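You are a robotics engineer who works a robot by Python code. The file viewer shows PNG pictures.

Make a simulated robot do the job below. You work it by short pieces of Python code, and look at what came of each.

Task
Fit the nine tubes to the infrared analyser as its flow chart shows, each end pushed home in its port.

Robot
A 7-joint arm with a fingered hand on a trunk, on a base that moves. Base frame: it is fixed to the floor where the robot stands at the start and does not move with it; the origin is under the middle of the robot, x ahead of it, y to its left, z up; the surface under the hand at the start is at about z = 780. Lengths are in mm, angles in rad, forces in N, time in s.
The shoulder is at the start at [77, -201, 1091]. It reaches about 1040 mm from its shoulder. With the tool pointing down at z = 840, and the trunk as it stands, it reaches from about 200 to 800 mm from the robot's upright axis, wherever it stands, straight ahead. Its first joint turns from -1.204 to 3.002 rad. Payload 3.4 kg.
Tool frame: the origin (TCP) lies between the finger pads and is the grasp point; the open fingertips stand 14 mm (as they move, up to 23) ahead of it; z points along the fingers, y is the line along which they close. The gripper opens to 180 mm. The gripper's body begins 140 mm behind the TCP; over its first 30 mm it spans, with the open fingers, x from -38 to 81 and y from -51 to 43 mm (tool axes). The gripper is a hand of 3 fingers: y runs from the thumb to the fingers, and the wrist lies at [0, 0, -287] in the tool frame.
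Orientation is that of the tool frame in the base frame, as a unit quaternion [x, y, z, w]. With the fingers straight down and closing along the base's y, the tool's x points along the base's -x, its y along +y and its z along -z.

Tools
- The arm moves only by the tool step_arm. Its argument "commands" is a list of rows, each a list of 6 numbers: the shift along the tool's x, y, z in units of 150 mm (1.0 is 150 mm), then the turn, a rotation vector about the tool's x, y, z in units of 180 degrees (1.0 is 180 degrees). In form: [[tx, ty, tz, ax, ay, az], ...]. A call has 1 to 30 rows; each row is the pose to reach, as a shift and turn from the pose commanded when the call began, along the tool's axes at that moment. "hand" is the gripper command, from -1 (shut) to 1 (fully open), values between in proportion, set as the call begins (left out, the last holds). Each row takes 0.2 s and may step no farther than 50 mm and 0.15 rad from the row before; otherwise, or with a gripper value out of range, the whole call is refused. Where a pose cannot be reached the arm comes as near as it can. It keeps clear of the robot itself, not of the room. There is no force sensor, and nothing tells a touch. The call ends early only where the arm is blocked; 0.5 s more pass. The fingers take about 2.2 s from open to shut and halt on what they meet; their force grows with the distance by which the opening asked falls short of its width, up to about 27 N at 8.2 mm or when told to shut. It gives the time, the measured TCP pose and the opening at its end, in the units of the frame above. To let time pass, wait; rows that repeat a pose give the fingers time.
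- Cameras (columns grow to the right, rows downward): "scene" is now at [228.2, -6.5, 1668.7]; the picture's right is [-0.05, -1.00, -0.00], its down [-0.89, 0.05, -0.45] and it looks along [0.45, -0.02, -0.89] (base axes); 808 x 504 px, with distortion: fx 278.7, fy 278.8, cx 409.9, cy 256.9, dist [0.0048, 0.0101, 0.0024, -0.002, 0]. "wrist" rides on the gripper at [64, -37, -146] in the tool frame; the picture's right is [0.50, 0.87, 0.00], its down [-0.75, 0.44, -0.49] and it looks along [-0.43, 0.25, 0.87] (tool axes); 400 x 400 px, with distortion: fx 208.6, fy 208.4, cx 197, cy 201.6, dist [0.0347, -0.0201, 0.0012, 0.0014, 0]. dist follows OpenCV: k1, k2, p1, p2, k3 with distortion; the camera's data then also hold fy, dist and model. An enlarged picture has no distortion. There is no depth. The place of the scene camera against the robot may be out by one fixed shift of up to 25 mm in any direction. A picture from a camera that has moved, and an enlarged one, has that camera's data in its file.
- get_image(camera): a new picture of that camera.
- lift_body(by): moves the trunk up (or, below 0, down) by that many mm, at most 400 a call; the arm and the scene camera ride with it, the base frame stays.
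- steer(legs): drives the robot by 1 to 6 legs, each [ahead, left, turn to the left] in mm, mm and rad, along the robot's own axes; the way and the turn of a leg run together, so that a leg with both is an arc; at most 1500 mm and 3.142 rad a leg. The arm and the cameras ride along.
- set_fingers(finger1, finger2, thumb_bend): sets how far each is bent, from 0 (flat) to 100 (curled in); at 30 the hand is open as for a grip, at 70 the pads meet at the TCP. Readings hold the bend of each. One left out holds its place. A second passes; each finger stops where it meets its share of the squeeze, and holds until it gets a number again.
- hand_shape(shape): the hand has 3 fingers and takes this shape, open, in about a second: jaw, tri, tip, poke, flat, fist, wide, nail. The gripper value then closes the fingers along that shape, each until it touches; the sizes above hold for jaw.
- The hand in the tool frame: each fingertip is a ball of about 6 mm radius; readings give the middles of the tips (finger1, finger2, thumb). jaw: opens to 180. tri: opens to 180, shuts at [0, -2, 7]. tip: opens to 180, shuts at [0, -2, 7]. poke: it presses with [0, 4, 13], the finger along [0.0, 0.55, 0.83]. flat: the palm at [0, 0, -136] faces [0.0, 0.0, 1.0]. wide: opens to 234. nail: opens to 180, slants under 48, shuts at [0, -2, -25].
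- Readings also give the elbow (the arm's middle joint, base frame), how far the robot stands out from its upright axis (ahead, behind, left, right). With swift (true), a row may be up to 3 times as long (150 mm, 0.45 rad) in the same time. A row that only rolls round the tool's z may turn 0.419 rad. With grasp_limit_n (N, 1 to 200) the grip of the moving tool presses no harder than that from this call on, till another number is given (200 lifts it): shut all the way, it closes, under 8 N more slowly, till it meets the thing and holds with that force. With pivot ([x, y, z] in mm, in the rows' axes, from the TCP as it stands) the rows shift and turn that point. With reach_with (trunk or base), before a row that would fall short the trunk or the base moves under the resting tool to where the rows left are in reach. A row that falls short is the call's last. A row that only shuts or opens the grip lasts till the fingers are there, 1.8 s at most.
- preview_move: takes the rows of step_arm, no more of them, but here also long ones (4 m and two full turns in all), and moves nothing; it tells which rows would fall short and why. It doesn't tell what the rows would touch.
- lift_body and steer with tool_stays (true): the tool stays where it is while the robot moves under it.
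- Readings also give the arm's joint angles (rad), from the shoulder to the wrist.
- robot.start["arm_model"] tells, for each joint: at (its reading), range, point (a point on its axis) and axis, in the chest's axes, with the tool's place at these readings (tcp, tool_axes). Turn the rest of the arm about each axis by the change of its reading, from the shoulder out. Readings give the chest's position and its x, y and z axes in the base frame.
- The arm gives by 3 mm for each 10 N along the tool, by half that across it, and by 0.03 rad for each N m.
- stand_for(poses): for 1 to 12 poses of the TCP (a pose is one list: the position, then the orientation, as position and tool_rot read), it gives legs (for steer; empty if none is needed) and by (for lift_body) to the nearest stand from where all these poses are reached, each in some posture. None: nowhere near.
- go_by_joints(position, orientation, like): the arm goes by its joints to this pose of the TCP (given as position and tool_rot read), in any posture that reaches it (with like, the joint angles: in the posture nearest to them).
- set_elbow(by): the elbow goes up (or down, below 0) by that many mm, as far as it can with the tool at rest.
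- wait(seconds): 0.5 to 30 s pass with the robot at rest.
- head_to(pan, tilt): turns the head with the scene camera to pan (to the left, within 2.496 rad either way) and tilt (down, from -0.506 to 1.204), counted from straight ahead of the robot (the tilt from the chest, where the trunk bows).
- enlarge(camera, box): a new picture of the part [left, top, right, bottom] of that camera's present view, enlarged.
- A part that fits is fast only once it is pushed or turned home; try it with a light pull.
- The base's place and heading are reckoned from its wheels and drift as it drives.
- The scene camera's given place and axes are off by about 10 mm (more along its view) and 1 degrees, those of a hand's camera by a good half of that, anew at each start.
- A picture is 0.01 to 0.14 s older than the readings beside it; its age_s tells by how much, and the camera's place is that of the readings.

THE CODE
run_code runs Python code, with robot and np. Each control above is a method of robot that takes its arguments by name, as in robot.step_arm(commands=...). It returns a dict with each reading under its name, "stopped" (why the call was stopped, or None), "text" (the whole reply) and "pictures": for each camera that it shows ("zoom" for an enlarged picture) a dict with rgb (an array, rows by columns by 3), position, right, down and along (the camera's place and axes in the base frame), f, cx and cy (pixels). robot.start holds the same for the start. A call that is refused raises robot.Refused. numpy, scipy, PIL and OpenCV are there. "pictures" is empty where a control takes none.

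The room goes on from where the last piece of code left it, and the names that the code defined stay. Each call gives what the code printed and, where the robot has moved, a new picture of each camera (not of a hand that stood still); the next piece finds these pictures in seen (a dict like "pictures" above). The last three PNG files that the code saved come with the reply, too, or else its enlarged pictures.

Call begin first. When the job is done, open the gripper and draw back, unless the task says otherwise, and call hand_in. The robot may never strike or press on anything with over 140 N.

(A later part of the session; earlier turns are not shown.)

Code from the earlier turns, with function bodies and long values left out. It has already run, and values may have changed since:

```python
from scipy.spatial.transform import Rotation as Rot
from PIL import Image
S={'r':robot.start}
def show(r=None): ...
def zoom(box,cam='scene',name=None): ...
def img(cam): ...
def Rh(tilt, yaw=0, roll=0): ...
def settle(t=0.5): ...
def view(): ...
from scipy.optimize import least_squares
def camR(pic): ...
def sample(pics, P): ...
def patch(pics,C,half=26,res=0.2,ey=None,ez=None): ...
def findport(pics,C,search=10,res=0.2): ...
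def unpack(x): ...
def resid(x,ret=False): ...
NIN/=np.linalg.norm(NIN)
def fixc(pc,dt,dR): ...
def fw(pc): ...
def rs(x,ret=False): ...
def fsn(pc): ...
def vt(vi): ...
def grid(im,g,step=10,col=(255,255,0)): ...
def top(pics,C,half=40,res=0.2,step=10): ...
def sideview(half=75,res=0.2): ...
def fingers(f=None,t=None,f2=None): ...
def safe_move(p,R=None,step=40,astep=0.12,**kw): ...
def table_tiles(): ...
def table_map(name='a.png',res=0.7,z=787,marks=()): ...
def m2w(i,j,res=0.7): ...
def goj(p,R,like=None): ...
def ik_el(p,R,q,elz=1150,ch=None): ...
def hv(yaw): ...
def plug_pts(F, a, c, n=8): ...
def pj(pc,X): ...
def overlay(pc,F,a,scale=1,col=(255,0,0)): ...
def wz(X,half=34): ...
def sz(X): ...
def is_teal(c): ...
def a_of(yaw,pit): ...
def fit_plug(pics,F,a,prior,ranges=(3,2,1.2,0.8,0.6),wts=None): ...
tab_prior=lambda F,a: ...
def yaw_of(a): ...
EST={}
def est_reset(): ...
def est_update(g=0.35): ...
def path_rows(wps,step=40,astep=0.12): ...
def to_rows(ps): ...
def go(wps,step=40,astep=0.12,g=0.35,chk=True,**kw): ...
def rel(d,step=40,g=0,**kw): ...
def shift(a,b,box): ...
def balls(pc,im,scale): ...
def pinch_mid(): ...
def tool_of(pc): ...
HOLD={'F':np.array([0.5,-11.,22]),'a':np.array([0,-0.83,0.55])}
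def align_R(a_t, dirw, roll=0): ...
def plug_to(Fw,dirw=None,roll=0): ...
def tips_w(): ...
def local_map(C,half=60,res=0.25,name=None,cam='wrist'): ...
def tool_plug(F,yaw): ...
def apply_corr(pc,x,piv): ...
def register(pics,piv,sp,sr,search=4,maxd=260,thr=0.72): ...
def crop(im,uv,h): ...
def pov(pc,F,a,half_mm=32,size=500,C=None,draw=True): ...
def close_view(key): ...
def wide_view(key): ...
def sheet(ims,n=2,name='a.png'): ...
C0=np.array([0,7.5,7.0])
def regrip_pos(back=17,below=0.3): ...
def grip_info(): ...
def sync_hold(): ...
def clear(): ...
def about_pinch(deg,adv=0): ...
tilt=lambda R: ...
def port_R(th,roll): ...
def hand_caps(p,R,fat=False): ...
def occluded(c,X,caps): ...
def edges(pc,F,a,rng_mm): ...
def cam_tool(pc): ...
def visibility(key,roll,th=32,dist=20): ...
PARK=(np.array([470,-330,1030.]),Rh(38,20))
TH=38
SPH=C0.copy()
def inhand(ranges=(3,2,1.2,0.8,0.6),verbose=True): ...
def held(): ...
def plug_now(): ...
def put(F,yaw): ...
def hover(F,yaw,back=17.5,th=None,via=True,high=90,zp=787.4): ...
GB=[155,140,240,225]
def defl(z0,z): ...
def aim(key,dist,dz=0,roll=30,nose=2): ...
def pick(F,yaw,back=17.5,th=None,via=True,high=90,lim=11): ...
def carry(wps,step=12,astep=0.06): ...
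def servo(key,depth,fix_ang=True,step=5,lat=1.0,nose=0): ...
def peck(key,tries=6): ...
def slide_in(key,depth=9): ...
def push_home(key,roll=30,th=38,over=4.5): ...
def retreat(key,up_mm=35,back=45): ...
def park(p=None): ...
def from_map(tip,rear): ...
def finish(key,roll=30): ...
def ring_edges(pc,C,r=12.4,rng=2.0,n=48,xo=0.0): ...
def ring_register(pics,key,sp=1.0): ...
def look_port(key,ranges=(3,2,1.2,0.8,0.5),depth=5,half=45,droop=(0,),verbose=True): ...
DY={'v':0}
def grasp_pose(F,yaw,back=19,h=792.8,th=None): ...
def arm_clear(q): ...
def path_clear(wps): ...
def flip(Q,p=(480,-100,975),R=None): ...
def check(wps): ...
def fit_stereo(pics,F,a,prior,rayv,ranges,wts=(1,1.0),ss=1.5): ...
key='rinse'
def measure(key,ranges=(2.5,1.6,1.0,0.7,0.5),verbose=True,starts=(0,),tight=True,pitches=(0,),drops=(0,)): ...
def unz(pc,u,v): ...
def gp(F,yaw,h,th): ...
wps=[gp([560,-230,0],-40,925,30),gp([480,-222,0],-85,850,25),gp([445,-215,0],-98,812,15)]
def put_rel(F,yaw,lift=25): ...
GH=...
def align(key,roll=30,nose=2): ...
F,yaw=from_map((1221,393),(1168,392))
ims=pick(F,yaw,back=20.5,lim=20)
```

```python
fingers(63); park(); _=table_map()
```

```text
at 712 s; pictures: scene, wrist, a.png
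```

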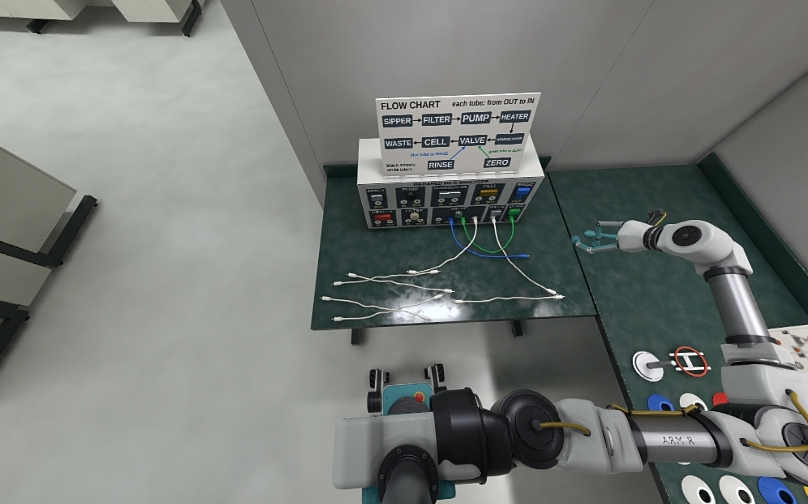

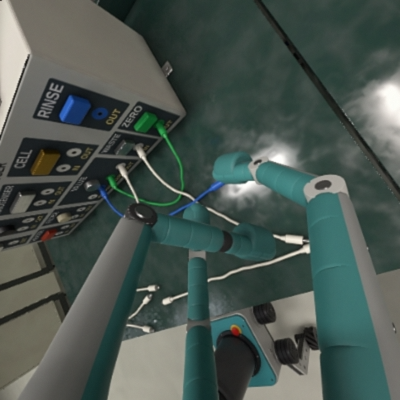

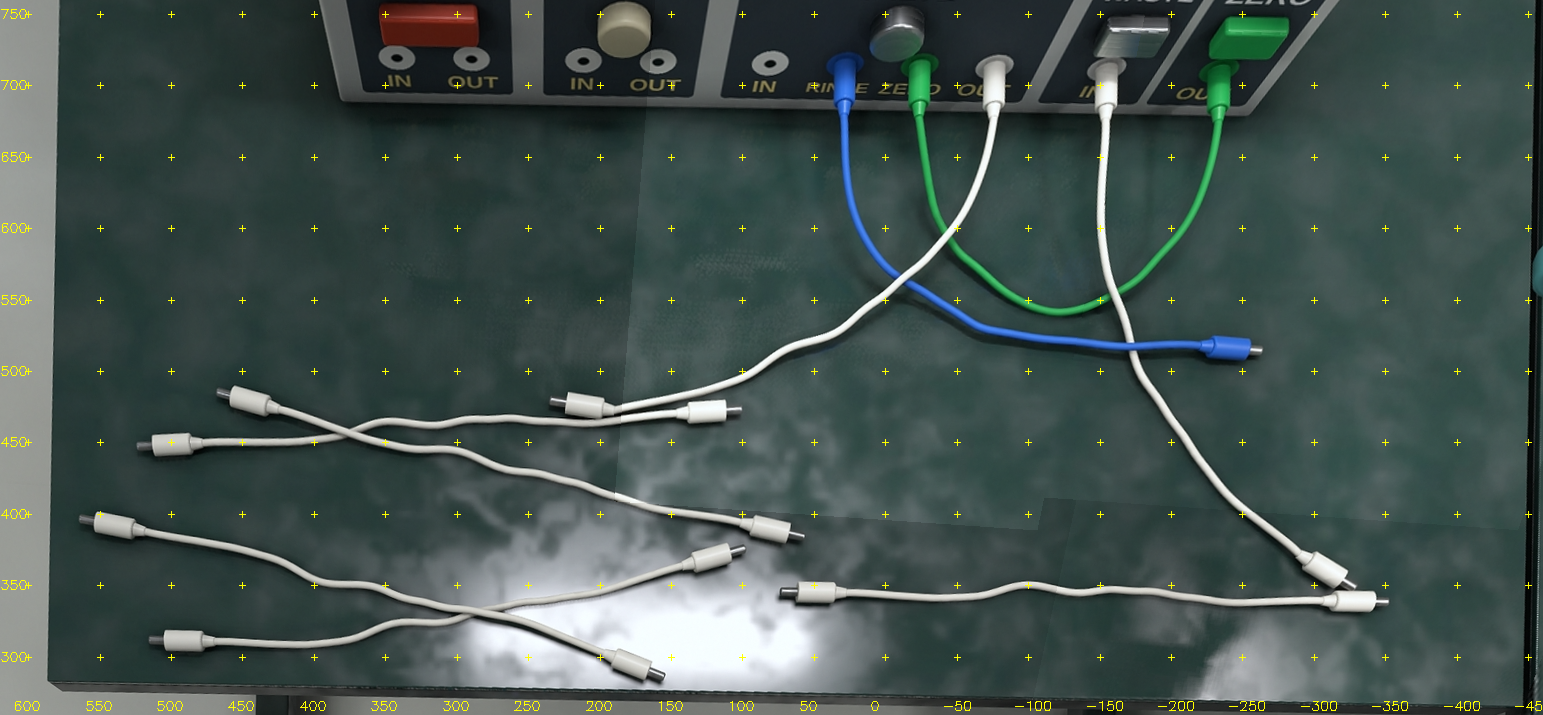

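```python
def fit_stereo(pics,F,a,prior,rayv,ranges,wts=(1,1.0),ss=1.5,sl=0.15):
    u1=np.cross(rayv,[0.3,0.2,1]);u1/=np.linalg.norm(u1);Bs=np.c_[rayv,u1,np.cross(rayv,u1)]
    x=np.r_[F,np.arctan2(a[1],a[0]),np.arcsin(a[2]/np.linalg.norm(a)),0,0,0,0,0]
    for rg in ranges:
        a=a_of(*x[3:5]);E=[edges(pc,x[:3]-Bs@x[5:8]*(i==0),a,rg) for i,pc in enumerate(pics)]
        def res(y,ret=False):
            out=[];aa=a_of(*y[3:5]);sh=Bs@y[5:8]
            for i,(pc,(e,n,ppm,ok,tg),w) in enumerate(zip(pics,E,wts)):
                X,_,tg2=plug_pts(y[:3]-sh*(i==0),aa,pc['position'])
                if len(X)!=len(e): out.append(np.ones(ok.sum())*5); continue
                r=(((pj(pc,X)-e)*n).sum(1)/ppm+y[8+i])[ok]; ww=np.where(np.isin(tg[ok],(1,4)),0.7,1.0)
                out.append(r if ret else np.sign(r)*np.sqrt(np.log1p((r/(0.15+0.12*rg))**2))*w*2*ww)
            return out if ret else np.r_[np.concatenate(out),prior(y[:3]-sh,aa),y[5]/ss,y[6:8]/sl,y[8]/0.05,y[9]/0.12]
        x=least_squares(res,x,x_scale=[1,1,1,.05,.05,1,.3,.3,.1,.1],max_nfev=12).x
    rr=res(x,True); S['sh']=Bs@x[5:8]
    return x[:3],a_of(*x[3:5]),[(int((np.abs(r)<0.35).sum()),len(r)) for r in rr],x[5]
def free_measure(pitches=(-4,3,10)):
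    zf=fw(zoom(GB,'wrist')); p,R=tool_of(zf); F0=p+R@HOLD['F']; a0=R@HOLD['a']
    zs=sz(F0); zs['position']=zs['position']+[0.2,-2.05,-0.6]; zf['caps']=zs['caps']=hand_caps(p,R); m=p+R@pinch_mid()
    rayv=F0-zf['position']; rayv/=np.linalg.norm(rayv); best=None; c0=F0-a0*17; ax=np.cross(rayv,a0); ax/=np.linalg.norm(ax)
    for pt in pitches:
        a1=Rot.from_rotvec(ax*np.radians(pt)).as_matrix()@a0
        def pr(F,a):
            d=m-F; d=R.T@(d-a*(d@a))-HOLD['off']; return np.r_[d/np.array([0.7,1.2,1.5]),(a-a1)/0.12]
        r_=fit_stereo([zf,zs],c0+a1*17,a1,pr,rayv,(3,2,1.2,0.7),sl=1.0); sc=r_[2][0][0]+1.3*r_[2][1][0]
        if best is None or sc>best[0]: best=(sc,r_,S['sh'])
    (F,a,qq,s),sh=best[1:]; d=m+sh-F; off=R.T@(d-a*(d@a)); zf['position']=zf['position']+sh
    if qq[0][0]>30: HOLD['F'],HOLD['a']=R.T@(F-p-sh),R.T@a; HOLD['off']=0.5*HOLD['off']+0.5*off
    print('free: in-hand tilt %.0f yaw %.0f back %.1f'%(np.degrees(np.arcsin(HOLD['a'][2])),np.degrees(HOLD['a'][0]),-d@a),'off',off,qq,sh,S['r']['fingertips'][:2])
    return np.hstack([pov(pc,F,a,28,400,F-a*9) for pc in (zf,zs)])
F,yaw=from_map((1262,350),(1212,347)); print(F,yaw)
ims=pick(F,yaw,back=19.5,lim=19,th=35); sheet(ims,3,'b.png'); ims=[free_measure()]
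carry([plug_to([525,-245,850],hv(-85))]); ims.append(free_measure()); sheet(ims)
```

```text
[ 515.6  -253.39  787.4 ] -93.43363036245056
plug [ 515.24 -252.18  786.17] yaw -93.4 pitch -1.6 [(56, 57)] moved [-0.36  1.2  -1.23]
at table: shift [-0.16  0.62 -0.43] [(60, 62)] z meas/cmd 797.9/798.6 finger defl [-6.82  3.25] [-3.08 -1.83]
at table: shift [-0.16  0.62 -0.43] [(60, 62)] z meas/cmd 799.9/799.1 finger defl [ 3.24 11.28] [ 3.45 -0.9 ]
at table: shift [-0.16  0.62 -0.43] [(60, 62)] z meas/cmd 799.4/799.6 finger defl [ 5.3  13.14] [ 5.4  -0.16]
inhand F [-3.49 -3.78 31.2 ] a [ 0.   -0.51  0.86] tilt 59.4 back 24.3 off [-0.88 -1.64 -0.97] [(33, 37)] [[6.1, 11.1, 7.6], [-15.0, 2.8, 11.0]]
Traceback (most recent call last):
  File "code84", line 33, in <module>
    ims=pick(F,yaw,back=19.5,lim=19,th=35); sheet(ims,3,'b.png'); ims=[free_measure()]
  File "code56", line 25, in pick
    if abs(t[0][1]-t[1][1])>5 or abs(t[0][0]+t[1][0])>6: sheet(ims,3); raise RuntimeError('skewed grip')
                                                                       ^^^^^^^^^^^^^^^^^^^^^^^^^^^^^^^^^
RuntimeError: skewed grip
at 726 s; pictures: scene, wrist, a.png
```

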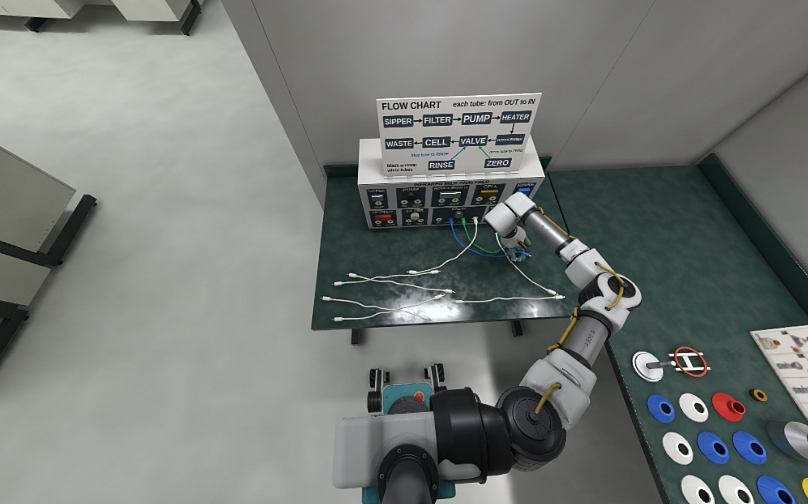

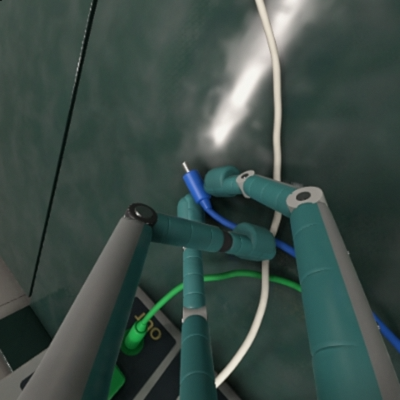

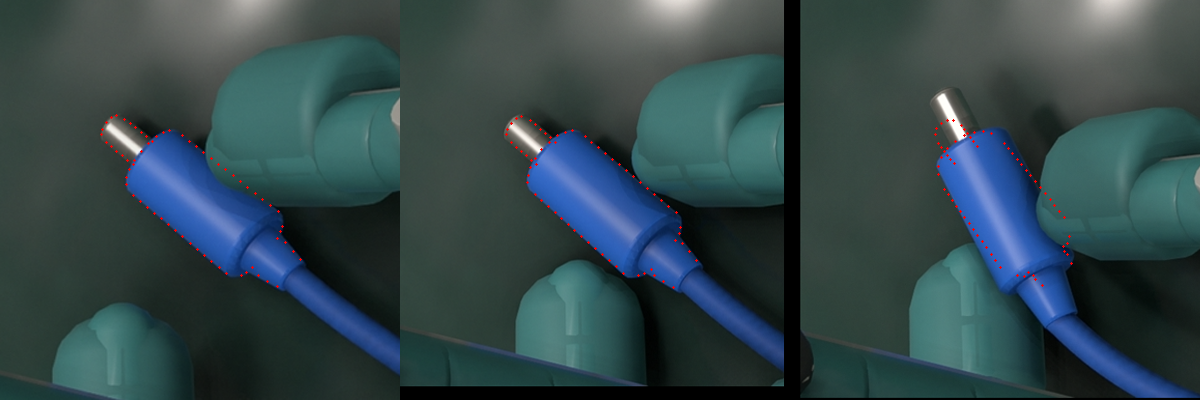

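```python
rel([0,0,-14],step=5,grasp_limit_n=11); fingers(62); rel([0,0,22],step=8,g=0.4); settle(1.5)
GH=788.8
def pick(F,yaw,back=18,th=None,via=True,high=90,lim=12):
    F2,a2=hover(F,yaw,back,th,via,high); ims=[S['hov']]
    fingers(65.5); yw=yaw_of(a2)
    pg,Rg=grasp_pose(F2,yw,back,GH,th)
    go([(pg+[0,0,3.5],Rg,7)],g=0,chk=False,grasp_limit_n=lim); settle(); est_update(0.3)
    z0=fw(zoom(GB,'wrist')); zt=cam_tool(z0); Ft,at=EST['R'].T@(F2-EST['p']),EST['R'].T@a2; up=EST['R'].T@[0,0,1.]
    Ft2,at2,qq=fit_plug([zt],Ft,at,lambda F,a:np.r_[(F-Ft)@up/0.15,(a-at)@up/0.02],ranges=(2.5,1.5,0.8,0.6)); d=Ft2-Ft; d=d-up*(d@up)
    if qq[0][0]<40: d*=0
    ims.append(pov(zt,Ft2,at2,36,400,Ft2-at2*12)); pt=pg+EST['R']@d*0.7
    for k in range(4):
        go([(pt+[0,0,0.5*k],Rg,1.2)],g=0,chk=False); settle()
        z=fw(zoom(GB,'wrist')); s1,s2=defl(z0,z); df=max(np.abs(s1).max(),np.abs(s2).max())
        print('at table: shift',d,qq,'z meas/cmd %.1f/%.1f'%(S['r']['position'][2],EST['p'][2]),'finger defl',s1,s2)
        if df<3: break
        rel([0,0,4]); fingers(63); fingers(65.5); z0=fw(zoom(GB,'wrist'))
    else: sheet(ims,3); raise RuntimeError('fingers keep touching something')
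    Ft=EST['R'].T@(F2+EST['R']@d*0.7-EST['p'])
    fingers(69)
    HOLD['F'],HOLD['a'],HOLD['off']=Ft+np.array([0,-0.8,1.2]),at2,np.array([0,-0.9,-1.3])
    rel([0,0,16],step=6); settle(); ims.append(inhand((4,3,2,1.2,0.8,0.6))); S['pk']=ims
    t=np.array(S['r']['fingertips'])
    if not held() or HOLD['q']<30: sheet(ims,3); raise RuntimeError('not held')
    if abs(t[0][1]-t[1][1])>4 or abs(t[0][0]+t[1][0])>6 or abs(HOLD['a'][0])>0.13: sheet(ims,3); raise RuntimeError('skewed grip')
    return ims
def scene_local(C,half=70):
    im=top([sz(C)],[C[0],C[1],787.4],half,0.25); S['loc']=(np.array([C[0],C[1],787.4]),half); return im
def wrist_local(C,half=70):
    im=top([fw(zoom([100,100,300,300],'wrist')),fw(zoom([0,0,400,400],'wrist'))],[C[0],C[1],787.4],half,0.25); S['loc']=(np.array([C[0],C[1],787.4]),half); return im
def from_loc(tip,rear):
    C,h=S['loc']; f=lambda uv:C+np.array([h-uv[1]*0.25,h-uv[0]*0.25,0]); t,r=f(tip),f(rear); a=(t-r)/np.linalg.norm(t-r); return (t+r)/2+a*7.5,yaw_of(a)
rel([0,0,30],g=0.4); settle(2); C=[515,-240,787]; sheet([wrist_local(C),scene_local(C)])
```

```text
at 734 s; pictures: scene, wrist, a.png
```

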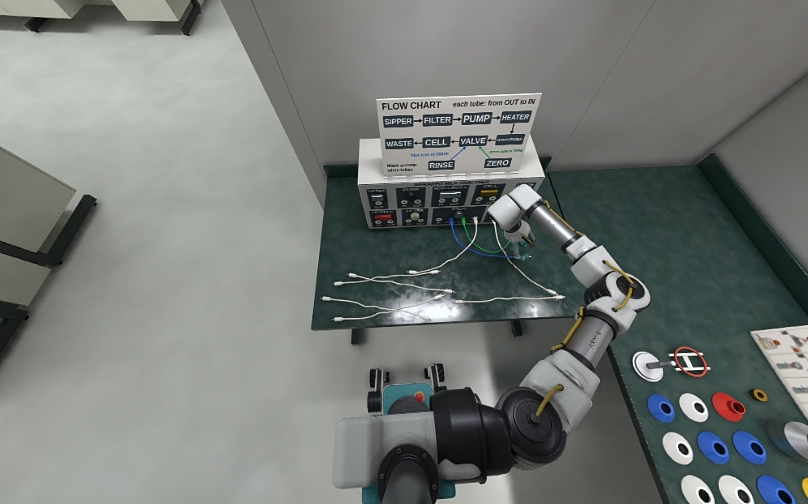

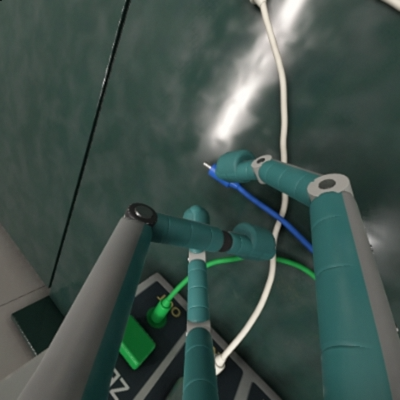

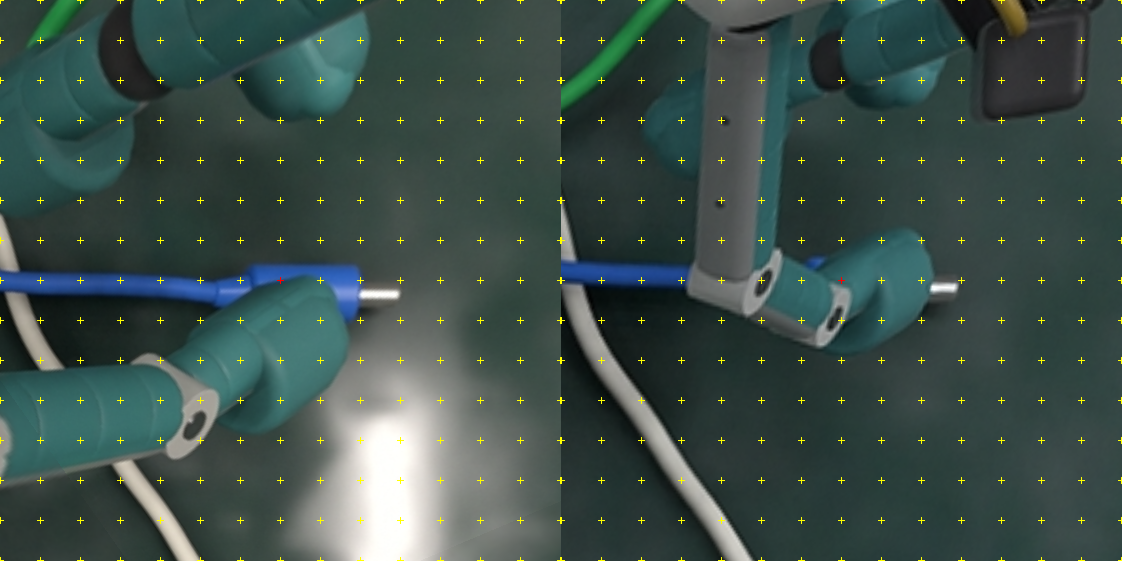

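```python
import inspect
show(); settle()
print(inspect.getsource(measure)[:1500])
print(C0,SPH,TH,GB,PARK)
s=zoom([250,100,650,350]); w=img('wrist')
Image.fromarray(s['rgb']).save('a.png')
im=wrist_local([515,-253]); Image.fromarray(im).save('b.png')
```

```text
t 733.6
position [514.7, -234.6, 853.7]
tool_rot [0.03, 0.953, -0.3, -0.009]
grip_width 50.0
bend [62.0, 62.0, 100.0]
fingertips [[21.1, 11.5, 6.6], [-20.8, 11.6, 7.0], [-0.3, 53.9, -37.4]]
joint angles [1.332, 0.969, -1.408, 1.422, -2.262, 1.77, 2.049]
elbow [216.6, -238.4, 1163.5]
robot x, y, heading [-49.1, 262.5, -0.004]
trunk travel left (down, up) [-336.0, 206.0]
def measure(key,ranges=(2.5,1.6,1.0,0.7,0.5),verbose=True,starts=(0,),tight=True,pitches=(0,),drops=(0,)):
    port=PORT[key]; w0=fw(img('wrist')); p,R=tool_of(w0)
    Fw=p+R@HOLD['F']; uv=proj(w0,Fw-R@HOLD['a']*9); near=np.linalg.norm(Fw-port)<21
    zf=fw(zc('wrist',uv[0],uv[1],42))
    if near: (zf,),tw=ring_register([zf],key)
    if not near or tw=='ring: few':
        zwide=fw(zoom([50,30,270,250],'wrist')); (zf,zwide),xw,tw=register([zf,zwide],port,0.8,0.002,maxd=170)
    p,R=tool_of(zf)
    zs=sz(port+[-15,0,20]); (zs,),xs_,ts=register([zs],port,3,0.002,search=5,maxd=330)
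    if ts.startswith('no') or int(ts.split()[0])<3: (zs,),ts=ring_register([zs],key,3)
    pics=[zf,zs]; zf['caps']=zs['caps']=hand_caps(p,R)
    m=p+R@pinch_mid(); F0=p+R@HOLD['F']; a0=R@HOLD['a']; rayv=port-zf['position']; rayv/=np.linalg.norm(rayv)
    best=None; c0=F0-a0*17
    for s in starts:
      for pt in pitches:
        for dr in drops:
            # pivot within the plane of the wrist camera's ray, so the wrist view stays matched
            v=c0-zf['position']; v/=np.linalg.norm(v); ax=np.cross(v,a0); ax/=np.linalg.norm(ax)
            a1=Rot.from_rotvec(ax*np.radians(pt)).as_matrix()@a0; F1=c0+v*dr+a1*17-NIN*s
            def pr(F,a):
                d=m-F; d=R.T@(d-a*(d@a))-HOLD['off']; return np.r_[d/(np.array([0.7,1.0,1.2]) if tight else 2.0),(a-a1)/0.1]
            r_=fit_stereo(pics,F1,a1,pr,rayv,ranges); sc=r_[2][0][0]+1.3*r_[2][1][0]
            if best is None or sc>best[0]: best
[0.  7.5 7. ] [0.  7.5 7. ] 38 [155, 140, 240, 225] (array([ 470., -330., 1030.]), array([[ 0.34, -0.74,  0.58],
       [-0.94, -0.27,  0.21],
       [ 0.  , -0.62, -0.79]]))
at 734 s; pictures: scene, wrist, a.png, b.png
```

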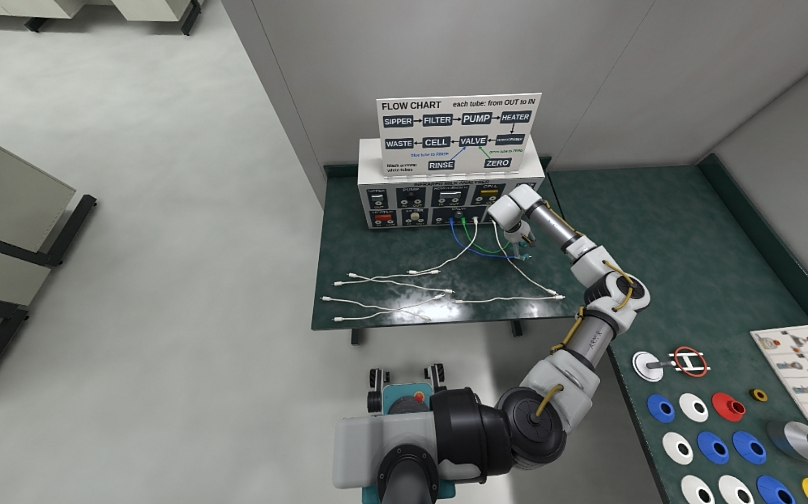

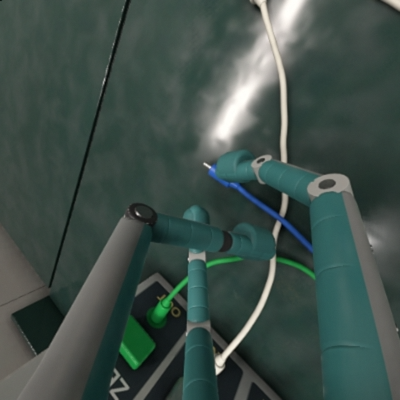

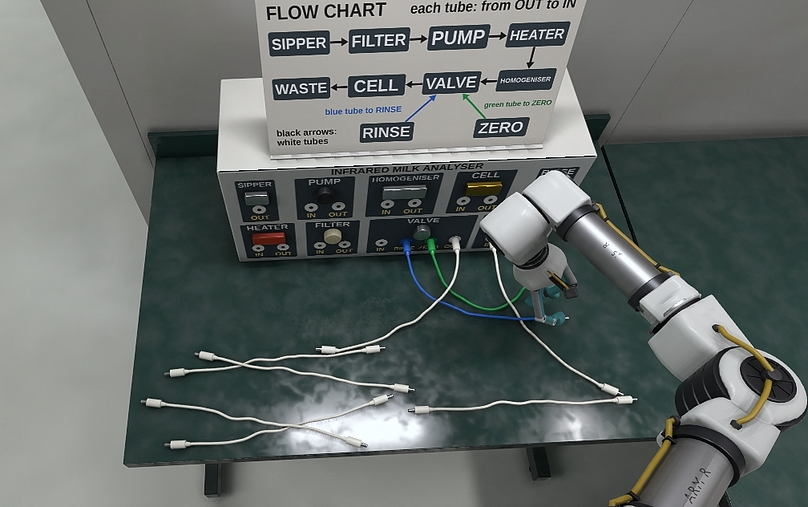

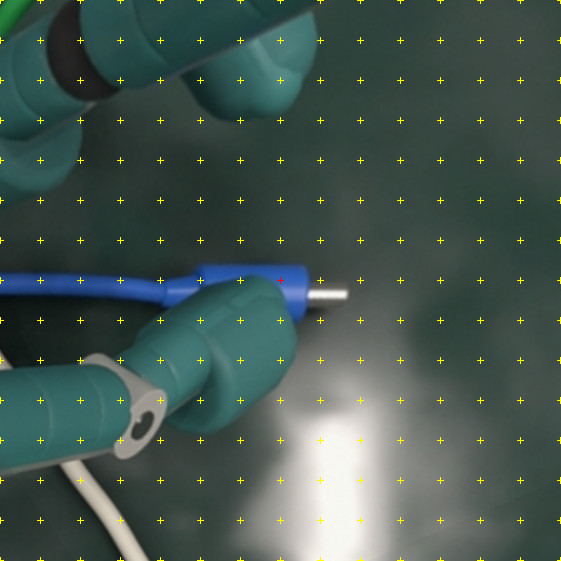

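```python
F,yaw=from_loc((347,294),(202,291)); print(F,yaw)
ims=pick(F,yaw,back=19,lim=13,th=35,via=False)
i4=free_measure()
sheet(ims+[i4[:,:400],i4[:,400:]],3)
```

```text
[ 511.72 -259.12  787.4 ] -91.1852608186224
plug [ 512.35 -257.08  786.66] yaw -90.6 pitch 1.0 [(55, 58)] moved [ 0.63  2.04 -0.74]
at table: shift [-0.52  0.24 -0.17] [(61, 62)] z meas/cmd 798.8/798.8 finger defl [-5.96  3.04] [ 0.03 -0.1 ]
at table: shift [-0.52  0.24 -0.17] [(61, 62)] z meas/cmd 798.2/799.3 finger defl [-0.01  0.06] [ 0.06 -0.02]
inhand F [ 0.28 -8.52 21.36] a [ 0.01 -0.82  0.57] tilt 34.6 back 19.5 off [-0.02 -0.78 -1.13] [(48, 53)] [[11.1, 6.5, 9.2], [-11.1, 7.0, 9.1]]
free: in-hand tilt 37 yaw 1 back 19.7 off [ 0.14 -0.9  -1.21] [(48, 54), (52, 53)] [ 0.3  -0.69  0.6 ] [[11.1, 6.5, 9.2], [-11.1, 7.0, 9.1]]
at 748 s; pictures: scene, wrist, a.png
```

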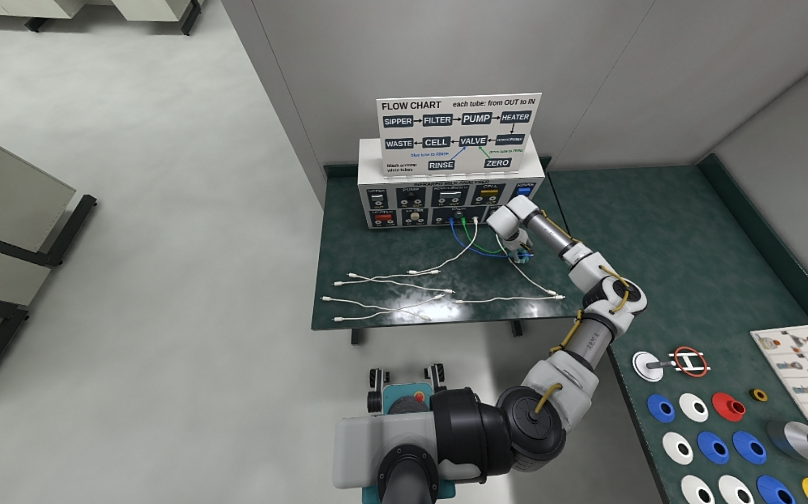

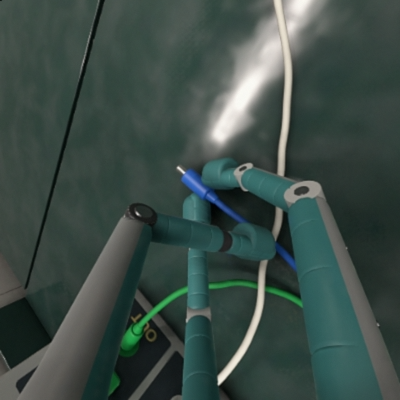

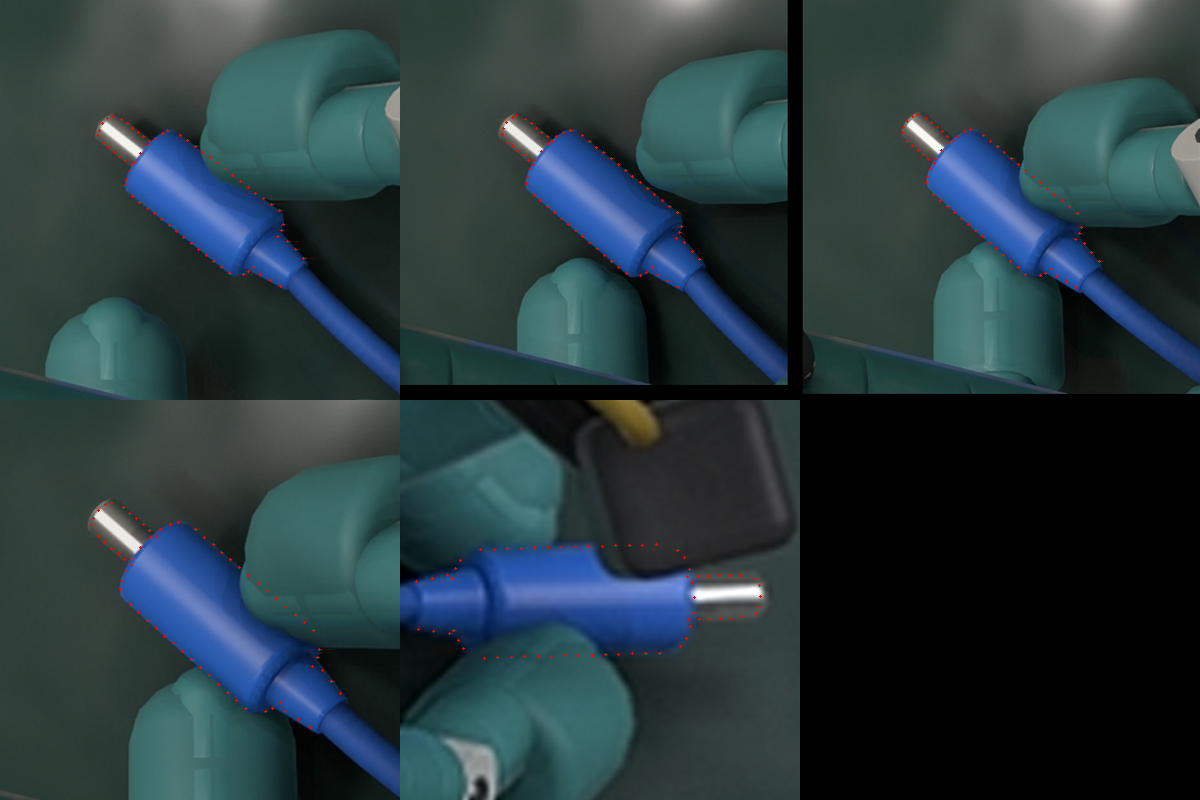

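```python
ims=[]
carry([plug_to([525,-245,850],hv(-85))]); ims.append(free_measure())
carry([plug_to([560,-215,915],hv(-42))]); ims.append(free_measure())
sheet(ims,1)
```

```text
free: in-hand tilt 34 yaw 1 back 19.5 off [ 0.03 -0.62 -0.9 ] [(50, 54), (42, 45)] [ 0.35 -1.28 -0.1 ] [[11.1, 6.5, 9.2], [-11.1, 7.0, 9.1]]
free: in-hand tilt 26 yaw 3 back 19.1 off [-0.6  -1.11 -2.22] [(55, 56), (0, 0)] [ 0. -0.  0.] [[9.9, 5.7, 8.3], [-11.1, 7.0, 9.1]]
at 754 s; pictures: scene, wrist, a.png
```

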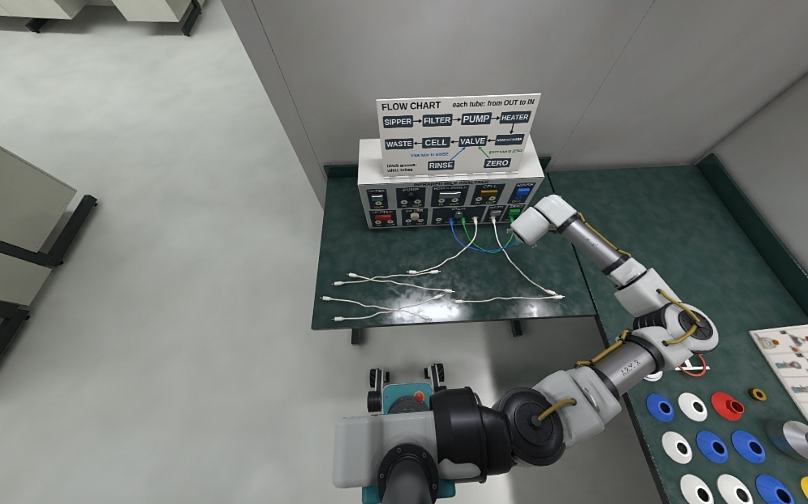

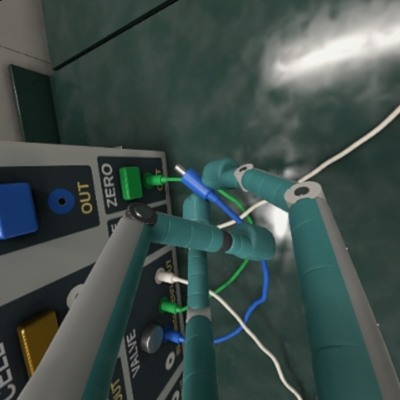

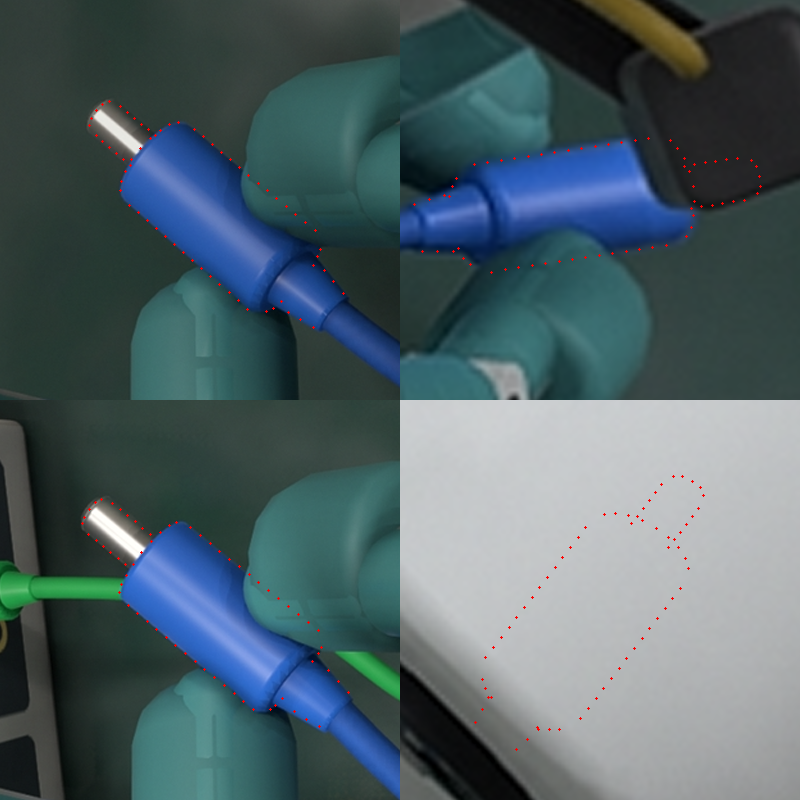

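```python
key='rinse'
print(HOLD)
carry([aim(key,55,0,roll=0,nose=2)]); ims=[free_measure()]
sheet(ims,1); print(S['r']['joint angles'])
```

```text
{'F': array([ 1.08, -9.71, 19.2 ]), 'a': array([ 0.06, -0.9 ,  0.43]), 'pin': None, 'off': array([-0.27, -0.93, -1.65]), 'q': 48}
Traceback (most recent call last):
  File "code93", line 3, in <module>
    carry([aim(key,55,0,roll=0,nose=2)]); ims=[free_measure()]
    ~~~~~^^^^^^^^^^^^^^^^^^^^^^^^^^^^^^^
  File "code57", line 8, in carry
    if not held(): raise RuntimeError('dropped')
                   ^^^^^^^^^^^^^^^^^^^^^^^^^^^^^
RuntimeError: dropped
at 761 s; pictures: scene, wrist
```

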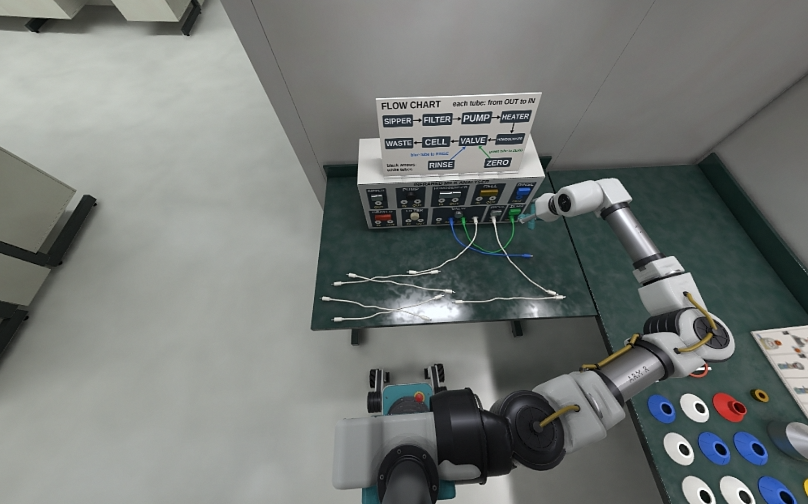

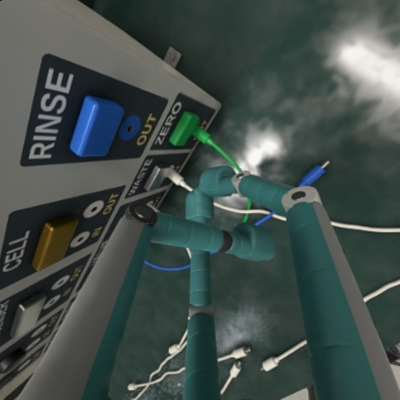

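```python
fingers(63); park(); im=table_map('a.png'); Image.fromarray(scene_local([515,-250])).save('b.png')
```

```text
Traceback (most recent call last):
  File "code94", line 1, in <module>
    fingers(63); park(); im=table_map('a.png'); Image.fromarray(scene_local([515,-250])).save('b.png')
                                                                ~~~~~~~~~~~^^^^^^^^^^^^
  File "code85", line 29, in scene_local
    im=top([sz(C)],[C[0],C[1],787.4],half,0.25); S['loc']=(np.array([C[0],C[1],787.4]),half); return im
            ~~^^^
  File "code27", line 36, in sz
    w=fsn(img('scene')); uv=proj(w,X); return fsn(zc('scene',uv[0],uv[1],42))
                            ~~~~^^^^^
  File "code3", line 13, in proj
    P=np.atleast_2d(np.array(P,float))-np.array(pic['position'])
      ~~~~~~~~~~~~~~~~~~~~~~~~~~~~~~~~^~~~~~~~~~~~~~~~~~~~~~~~~~
ValueError: operands could not be broadcast together with shapes (1,2) (3,)
at 765 s; pictures: scene, wrist, a.png
```

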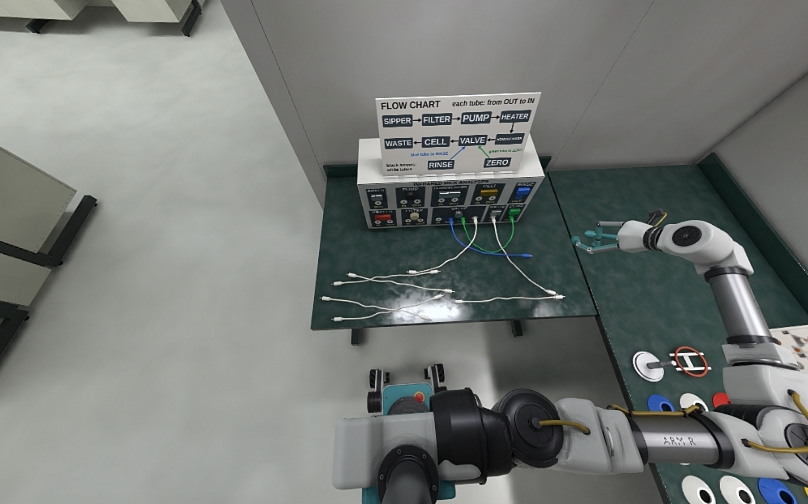

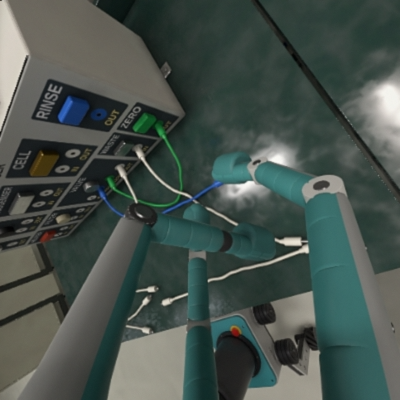

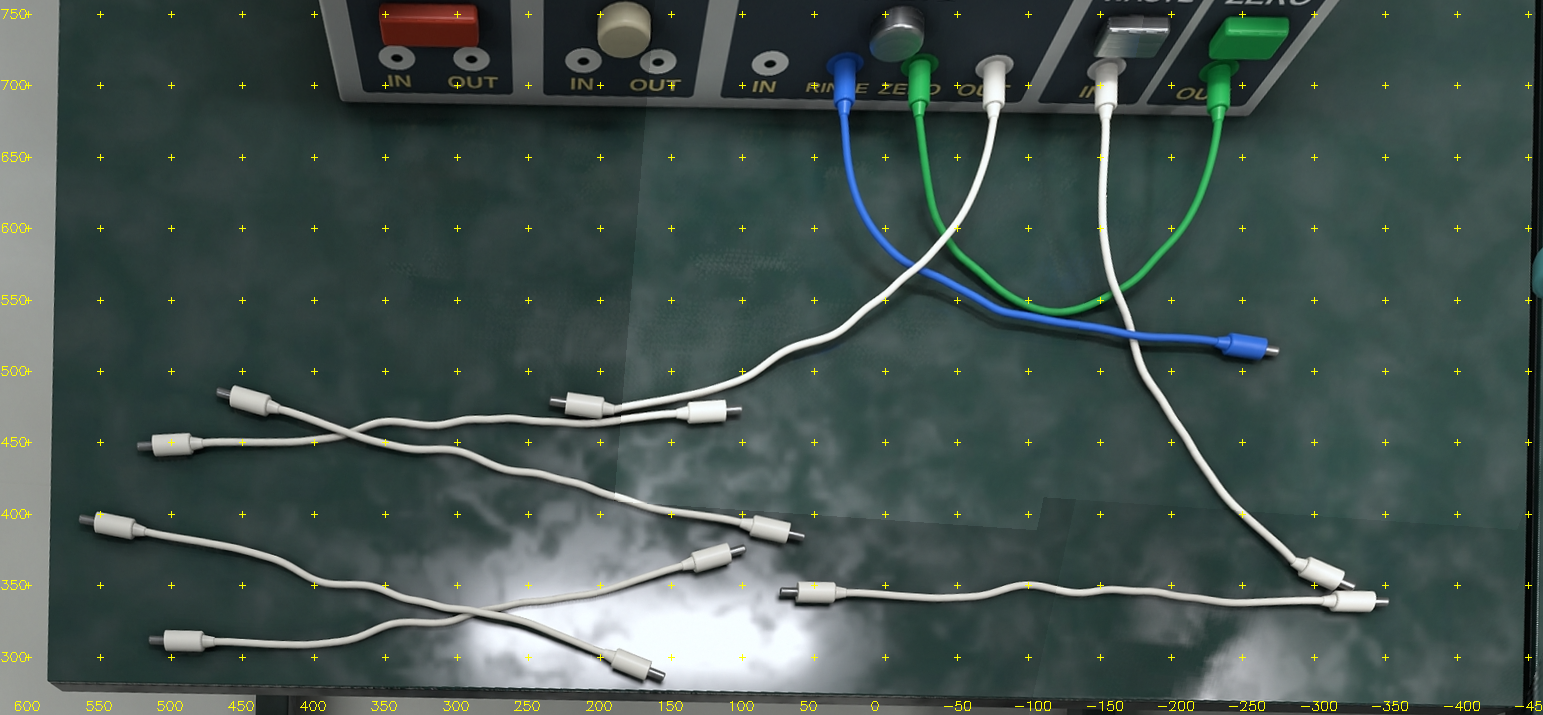

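```python
F,yaw=from_map((1279,351),(1226,343)); print(F,yaw)
go([(np.array([500,-240,930.]),Rh(35,-50))],g=0.5)
ims=pick(F,yaw,back=17,lim=13,th=36,via=True,high=60)
out=[free_measure()]
print(S['r']['bend'],S['r']['fingertips'])
rel([0,0,1],grasp_limit_n=20); settle(); print('lim20',S['r']['bend'],S['r']['fingertips'])
out.append(free_measure())
sheet(out,1)
```

```text
[ 515.98 -264.17  787.4 ] -98.58362148011399
plug [ 514.33 -264.04  786.82] yaw -97.8 pitch -2.3 [(49, 52)] moved [-1.65  0.13 -0.58]
at table: shift [ 0.21  0.5  -0.37] [(58, 62)] z meas/cmd 800.4/798.9 finger defl [-0.16 -0.07] [-0.03 -0.11]
inhand F [ 0.73 -5.82 20.22] a [ 0.03 -0.78  0.62] tilt 38.4 back 16.2 off [-0.8  -1.37 -1.7 ] [(49, 52)] [[10.6, 6.5, 8.7], [-11.6, 4.5, 8.2]]
free: in-hand tilt 39 yaw 1 back 16.4 off [-0.56 -1.66 -2.07] [(46, 54), (51, 60)] [ 1.21 -0.2   1.02] [[10.6, 6.5, 8.7], [-11.6, 4.5, 8.2]]
[67.0, 67.0, 100.0] [[10.6, 6.5, 8.7], [-11.6, 4.5, 8.2], [-0.3, 52.6, -38.2]]
lim20 [67.0, 67.0, 100.0] [[10.6, 6.5, 8.7], [-11.6, 4.5, 8.2], [-0.3, 52.6, -38.2]]
free: in-hand tilt 38 yaw 1 back 16.5 off [-0.43 -1.82 -2.3 ] [(47, 54), (53, 60)] [-1.09 -0.56 -0.05] [[10.6, 6.5, 8.7], [-11.6, 4.5, 8.2]]
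at 779 s; pictures: scene, wrist, a.png
```

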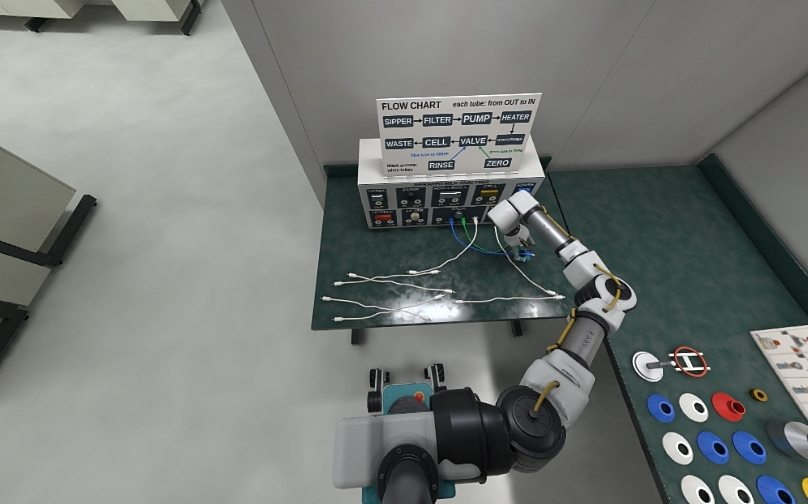

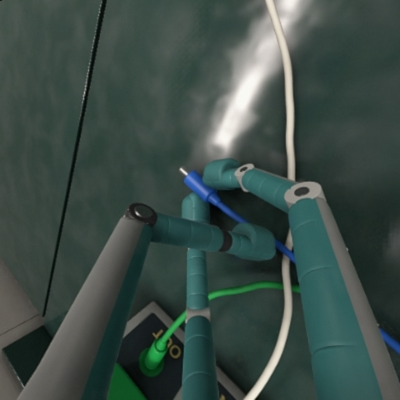

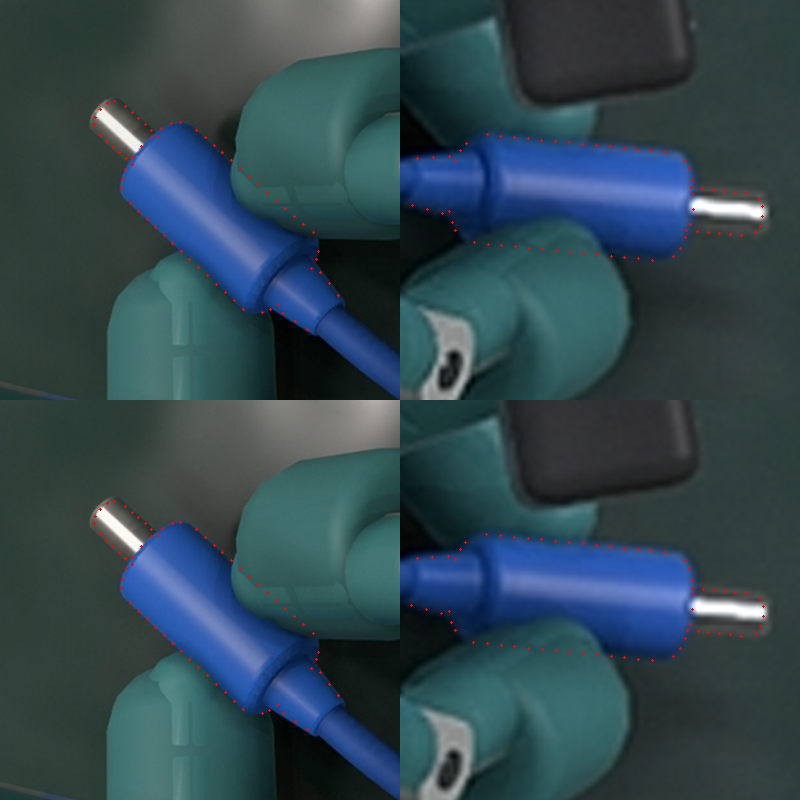

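```python
r=fingers(69); print(r['text'])
out=[free_measure()]
sheet(out,1)
```

```text
t: 780.7
position: [515.4, -249.9, 816.2]
tool_rot: [0.066, 0.949, -0.307, -0.019]
grip_width: 49.4
shape: fingers
bend: [67.0, 67.0, 100.0]
fingertips: [[9.2, 10.0, 8.9], [-10.3, 4.6, 9.2], [-0.3, 52.6, -38.2]]
joint angles: [1.23, 0.93, -1.335, 1.326, -2.327, 1.751, 2.073]
elbow: [224.0, -226.1, 1139.5]
trunk travel left (down, up): [-336.0, 206.0]
robot x, y, heading: [-49.1, 262.5, -0.004]
stands out: [658.0, 275.0, 262.0, 571.0]
chest position: [-32.7, 257.4, 1230.2]
chest axes: [[0.9988, -0.0034, -0.0481], [0.0037, 1.0, 0.0053], [0.048, -0.0055, 0.9988]]
head pan, tilt: [-0.054, 1.096]
free: in-hand tilt 37 yaw 12 back 16.1 off [-0.48 -1.52 -1.78] [(37, 43), (39, 53)] [-1.51 -2.23  0.96] [[9.2, 10.0, 8.9], [-10.3, 4.6, 9.2]]
at 781 s; pictures: scene, wrist, a.png
```

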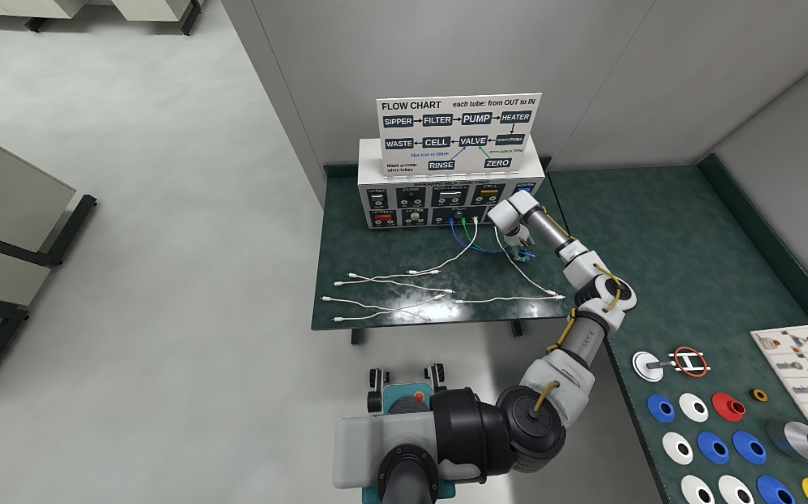

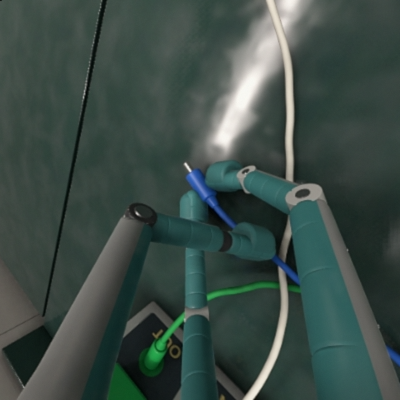

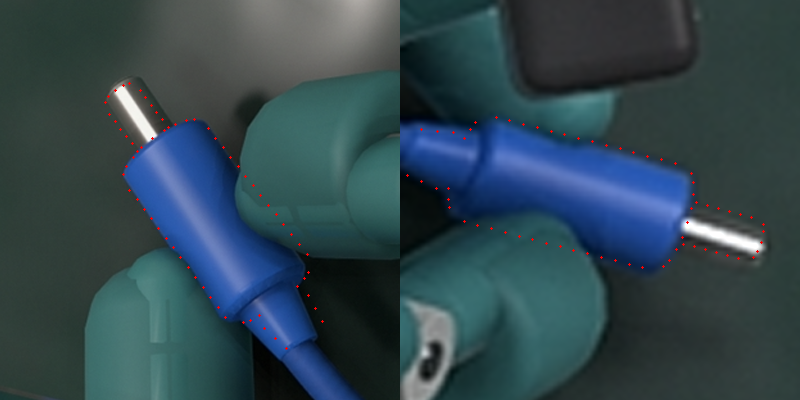

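```python
rel([0,0,-14.5],step=4,grasp_limit_n=10); fingers(63); rel([0,0,55],step=15,g=0.4); settle()
r=fingers(63,60); print(r['fingertips'],r['bend'])
Image.fromarray(wrist_local([515,-260])).save('b.png')
```

```text
[[19.3, 10.1, 6.8], [-18.7, 11.8, 7.4], [-0.3, 24.2, -8.7]] [63.0, 63.0, 84.0]
at 787 s; pictures: scene, wrist, b.png
```

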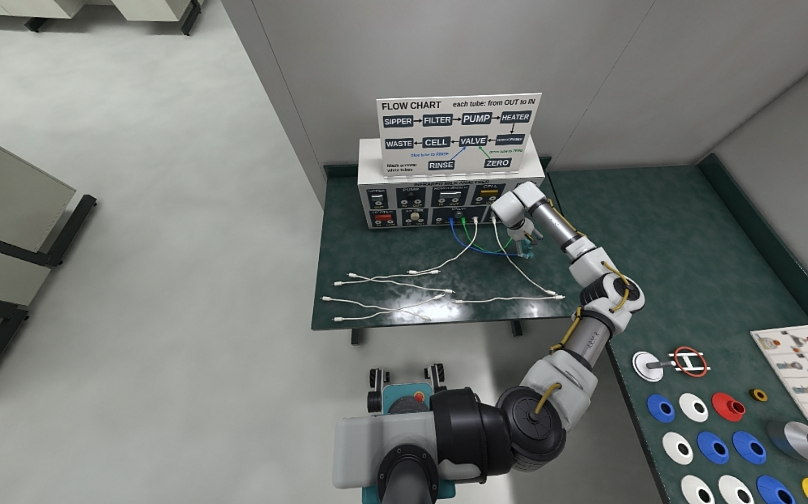

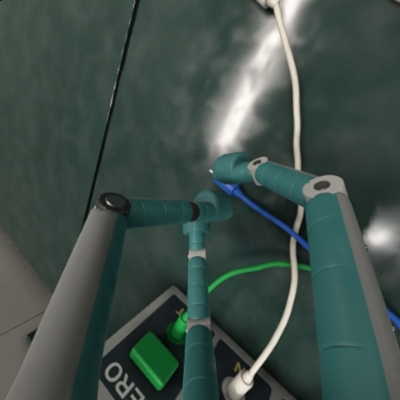

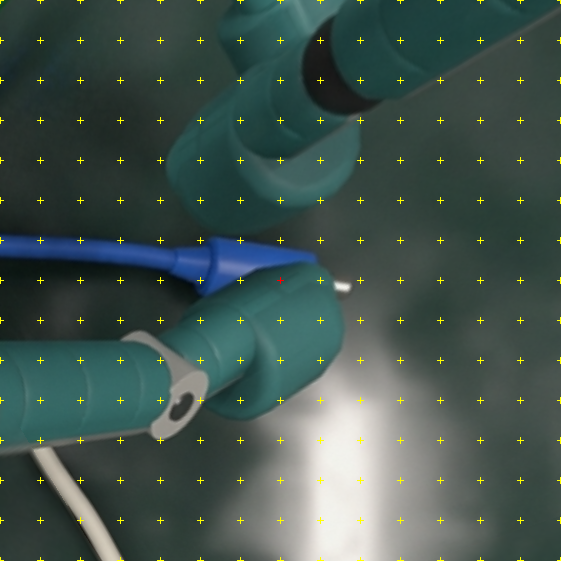

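```python
r=fingers(63,60); print(r['fingertips'],r['bend'])
r=settle(); print(r['fingertips'],r['bend'])
Image.fromarray(wrist_local([515,-260])).save('b.png')
Image.fromarray(sz([515,-250,870])['rgb']).save('a.png')
```

```text
[[19.3, 10.1, 6.8], [-18.7, 11.8, 7.4], [0.2, -12.6, 6.6]] [63.0, 63.0, 66.0]
[[19.3, 10.1, 6.8], [-18.7, 11.8, 7.4], [-0.4, -23.2, 6.6]] [63.0, 63.0, 62.0]
at 789 s; pictures: scene, wrist, b.png, a.png
```

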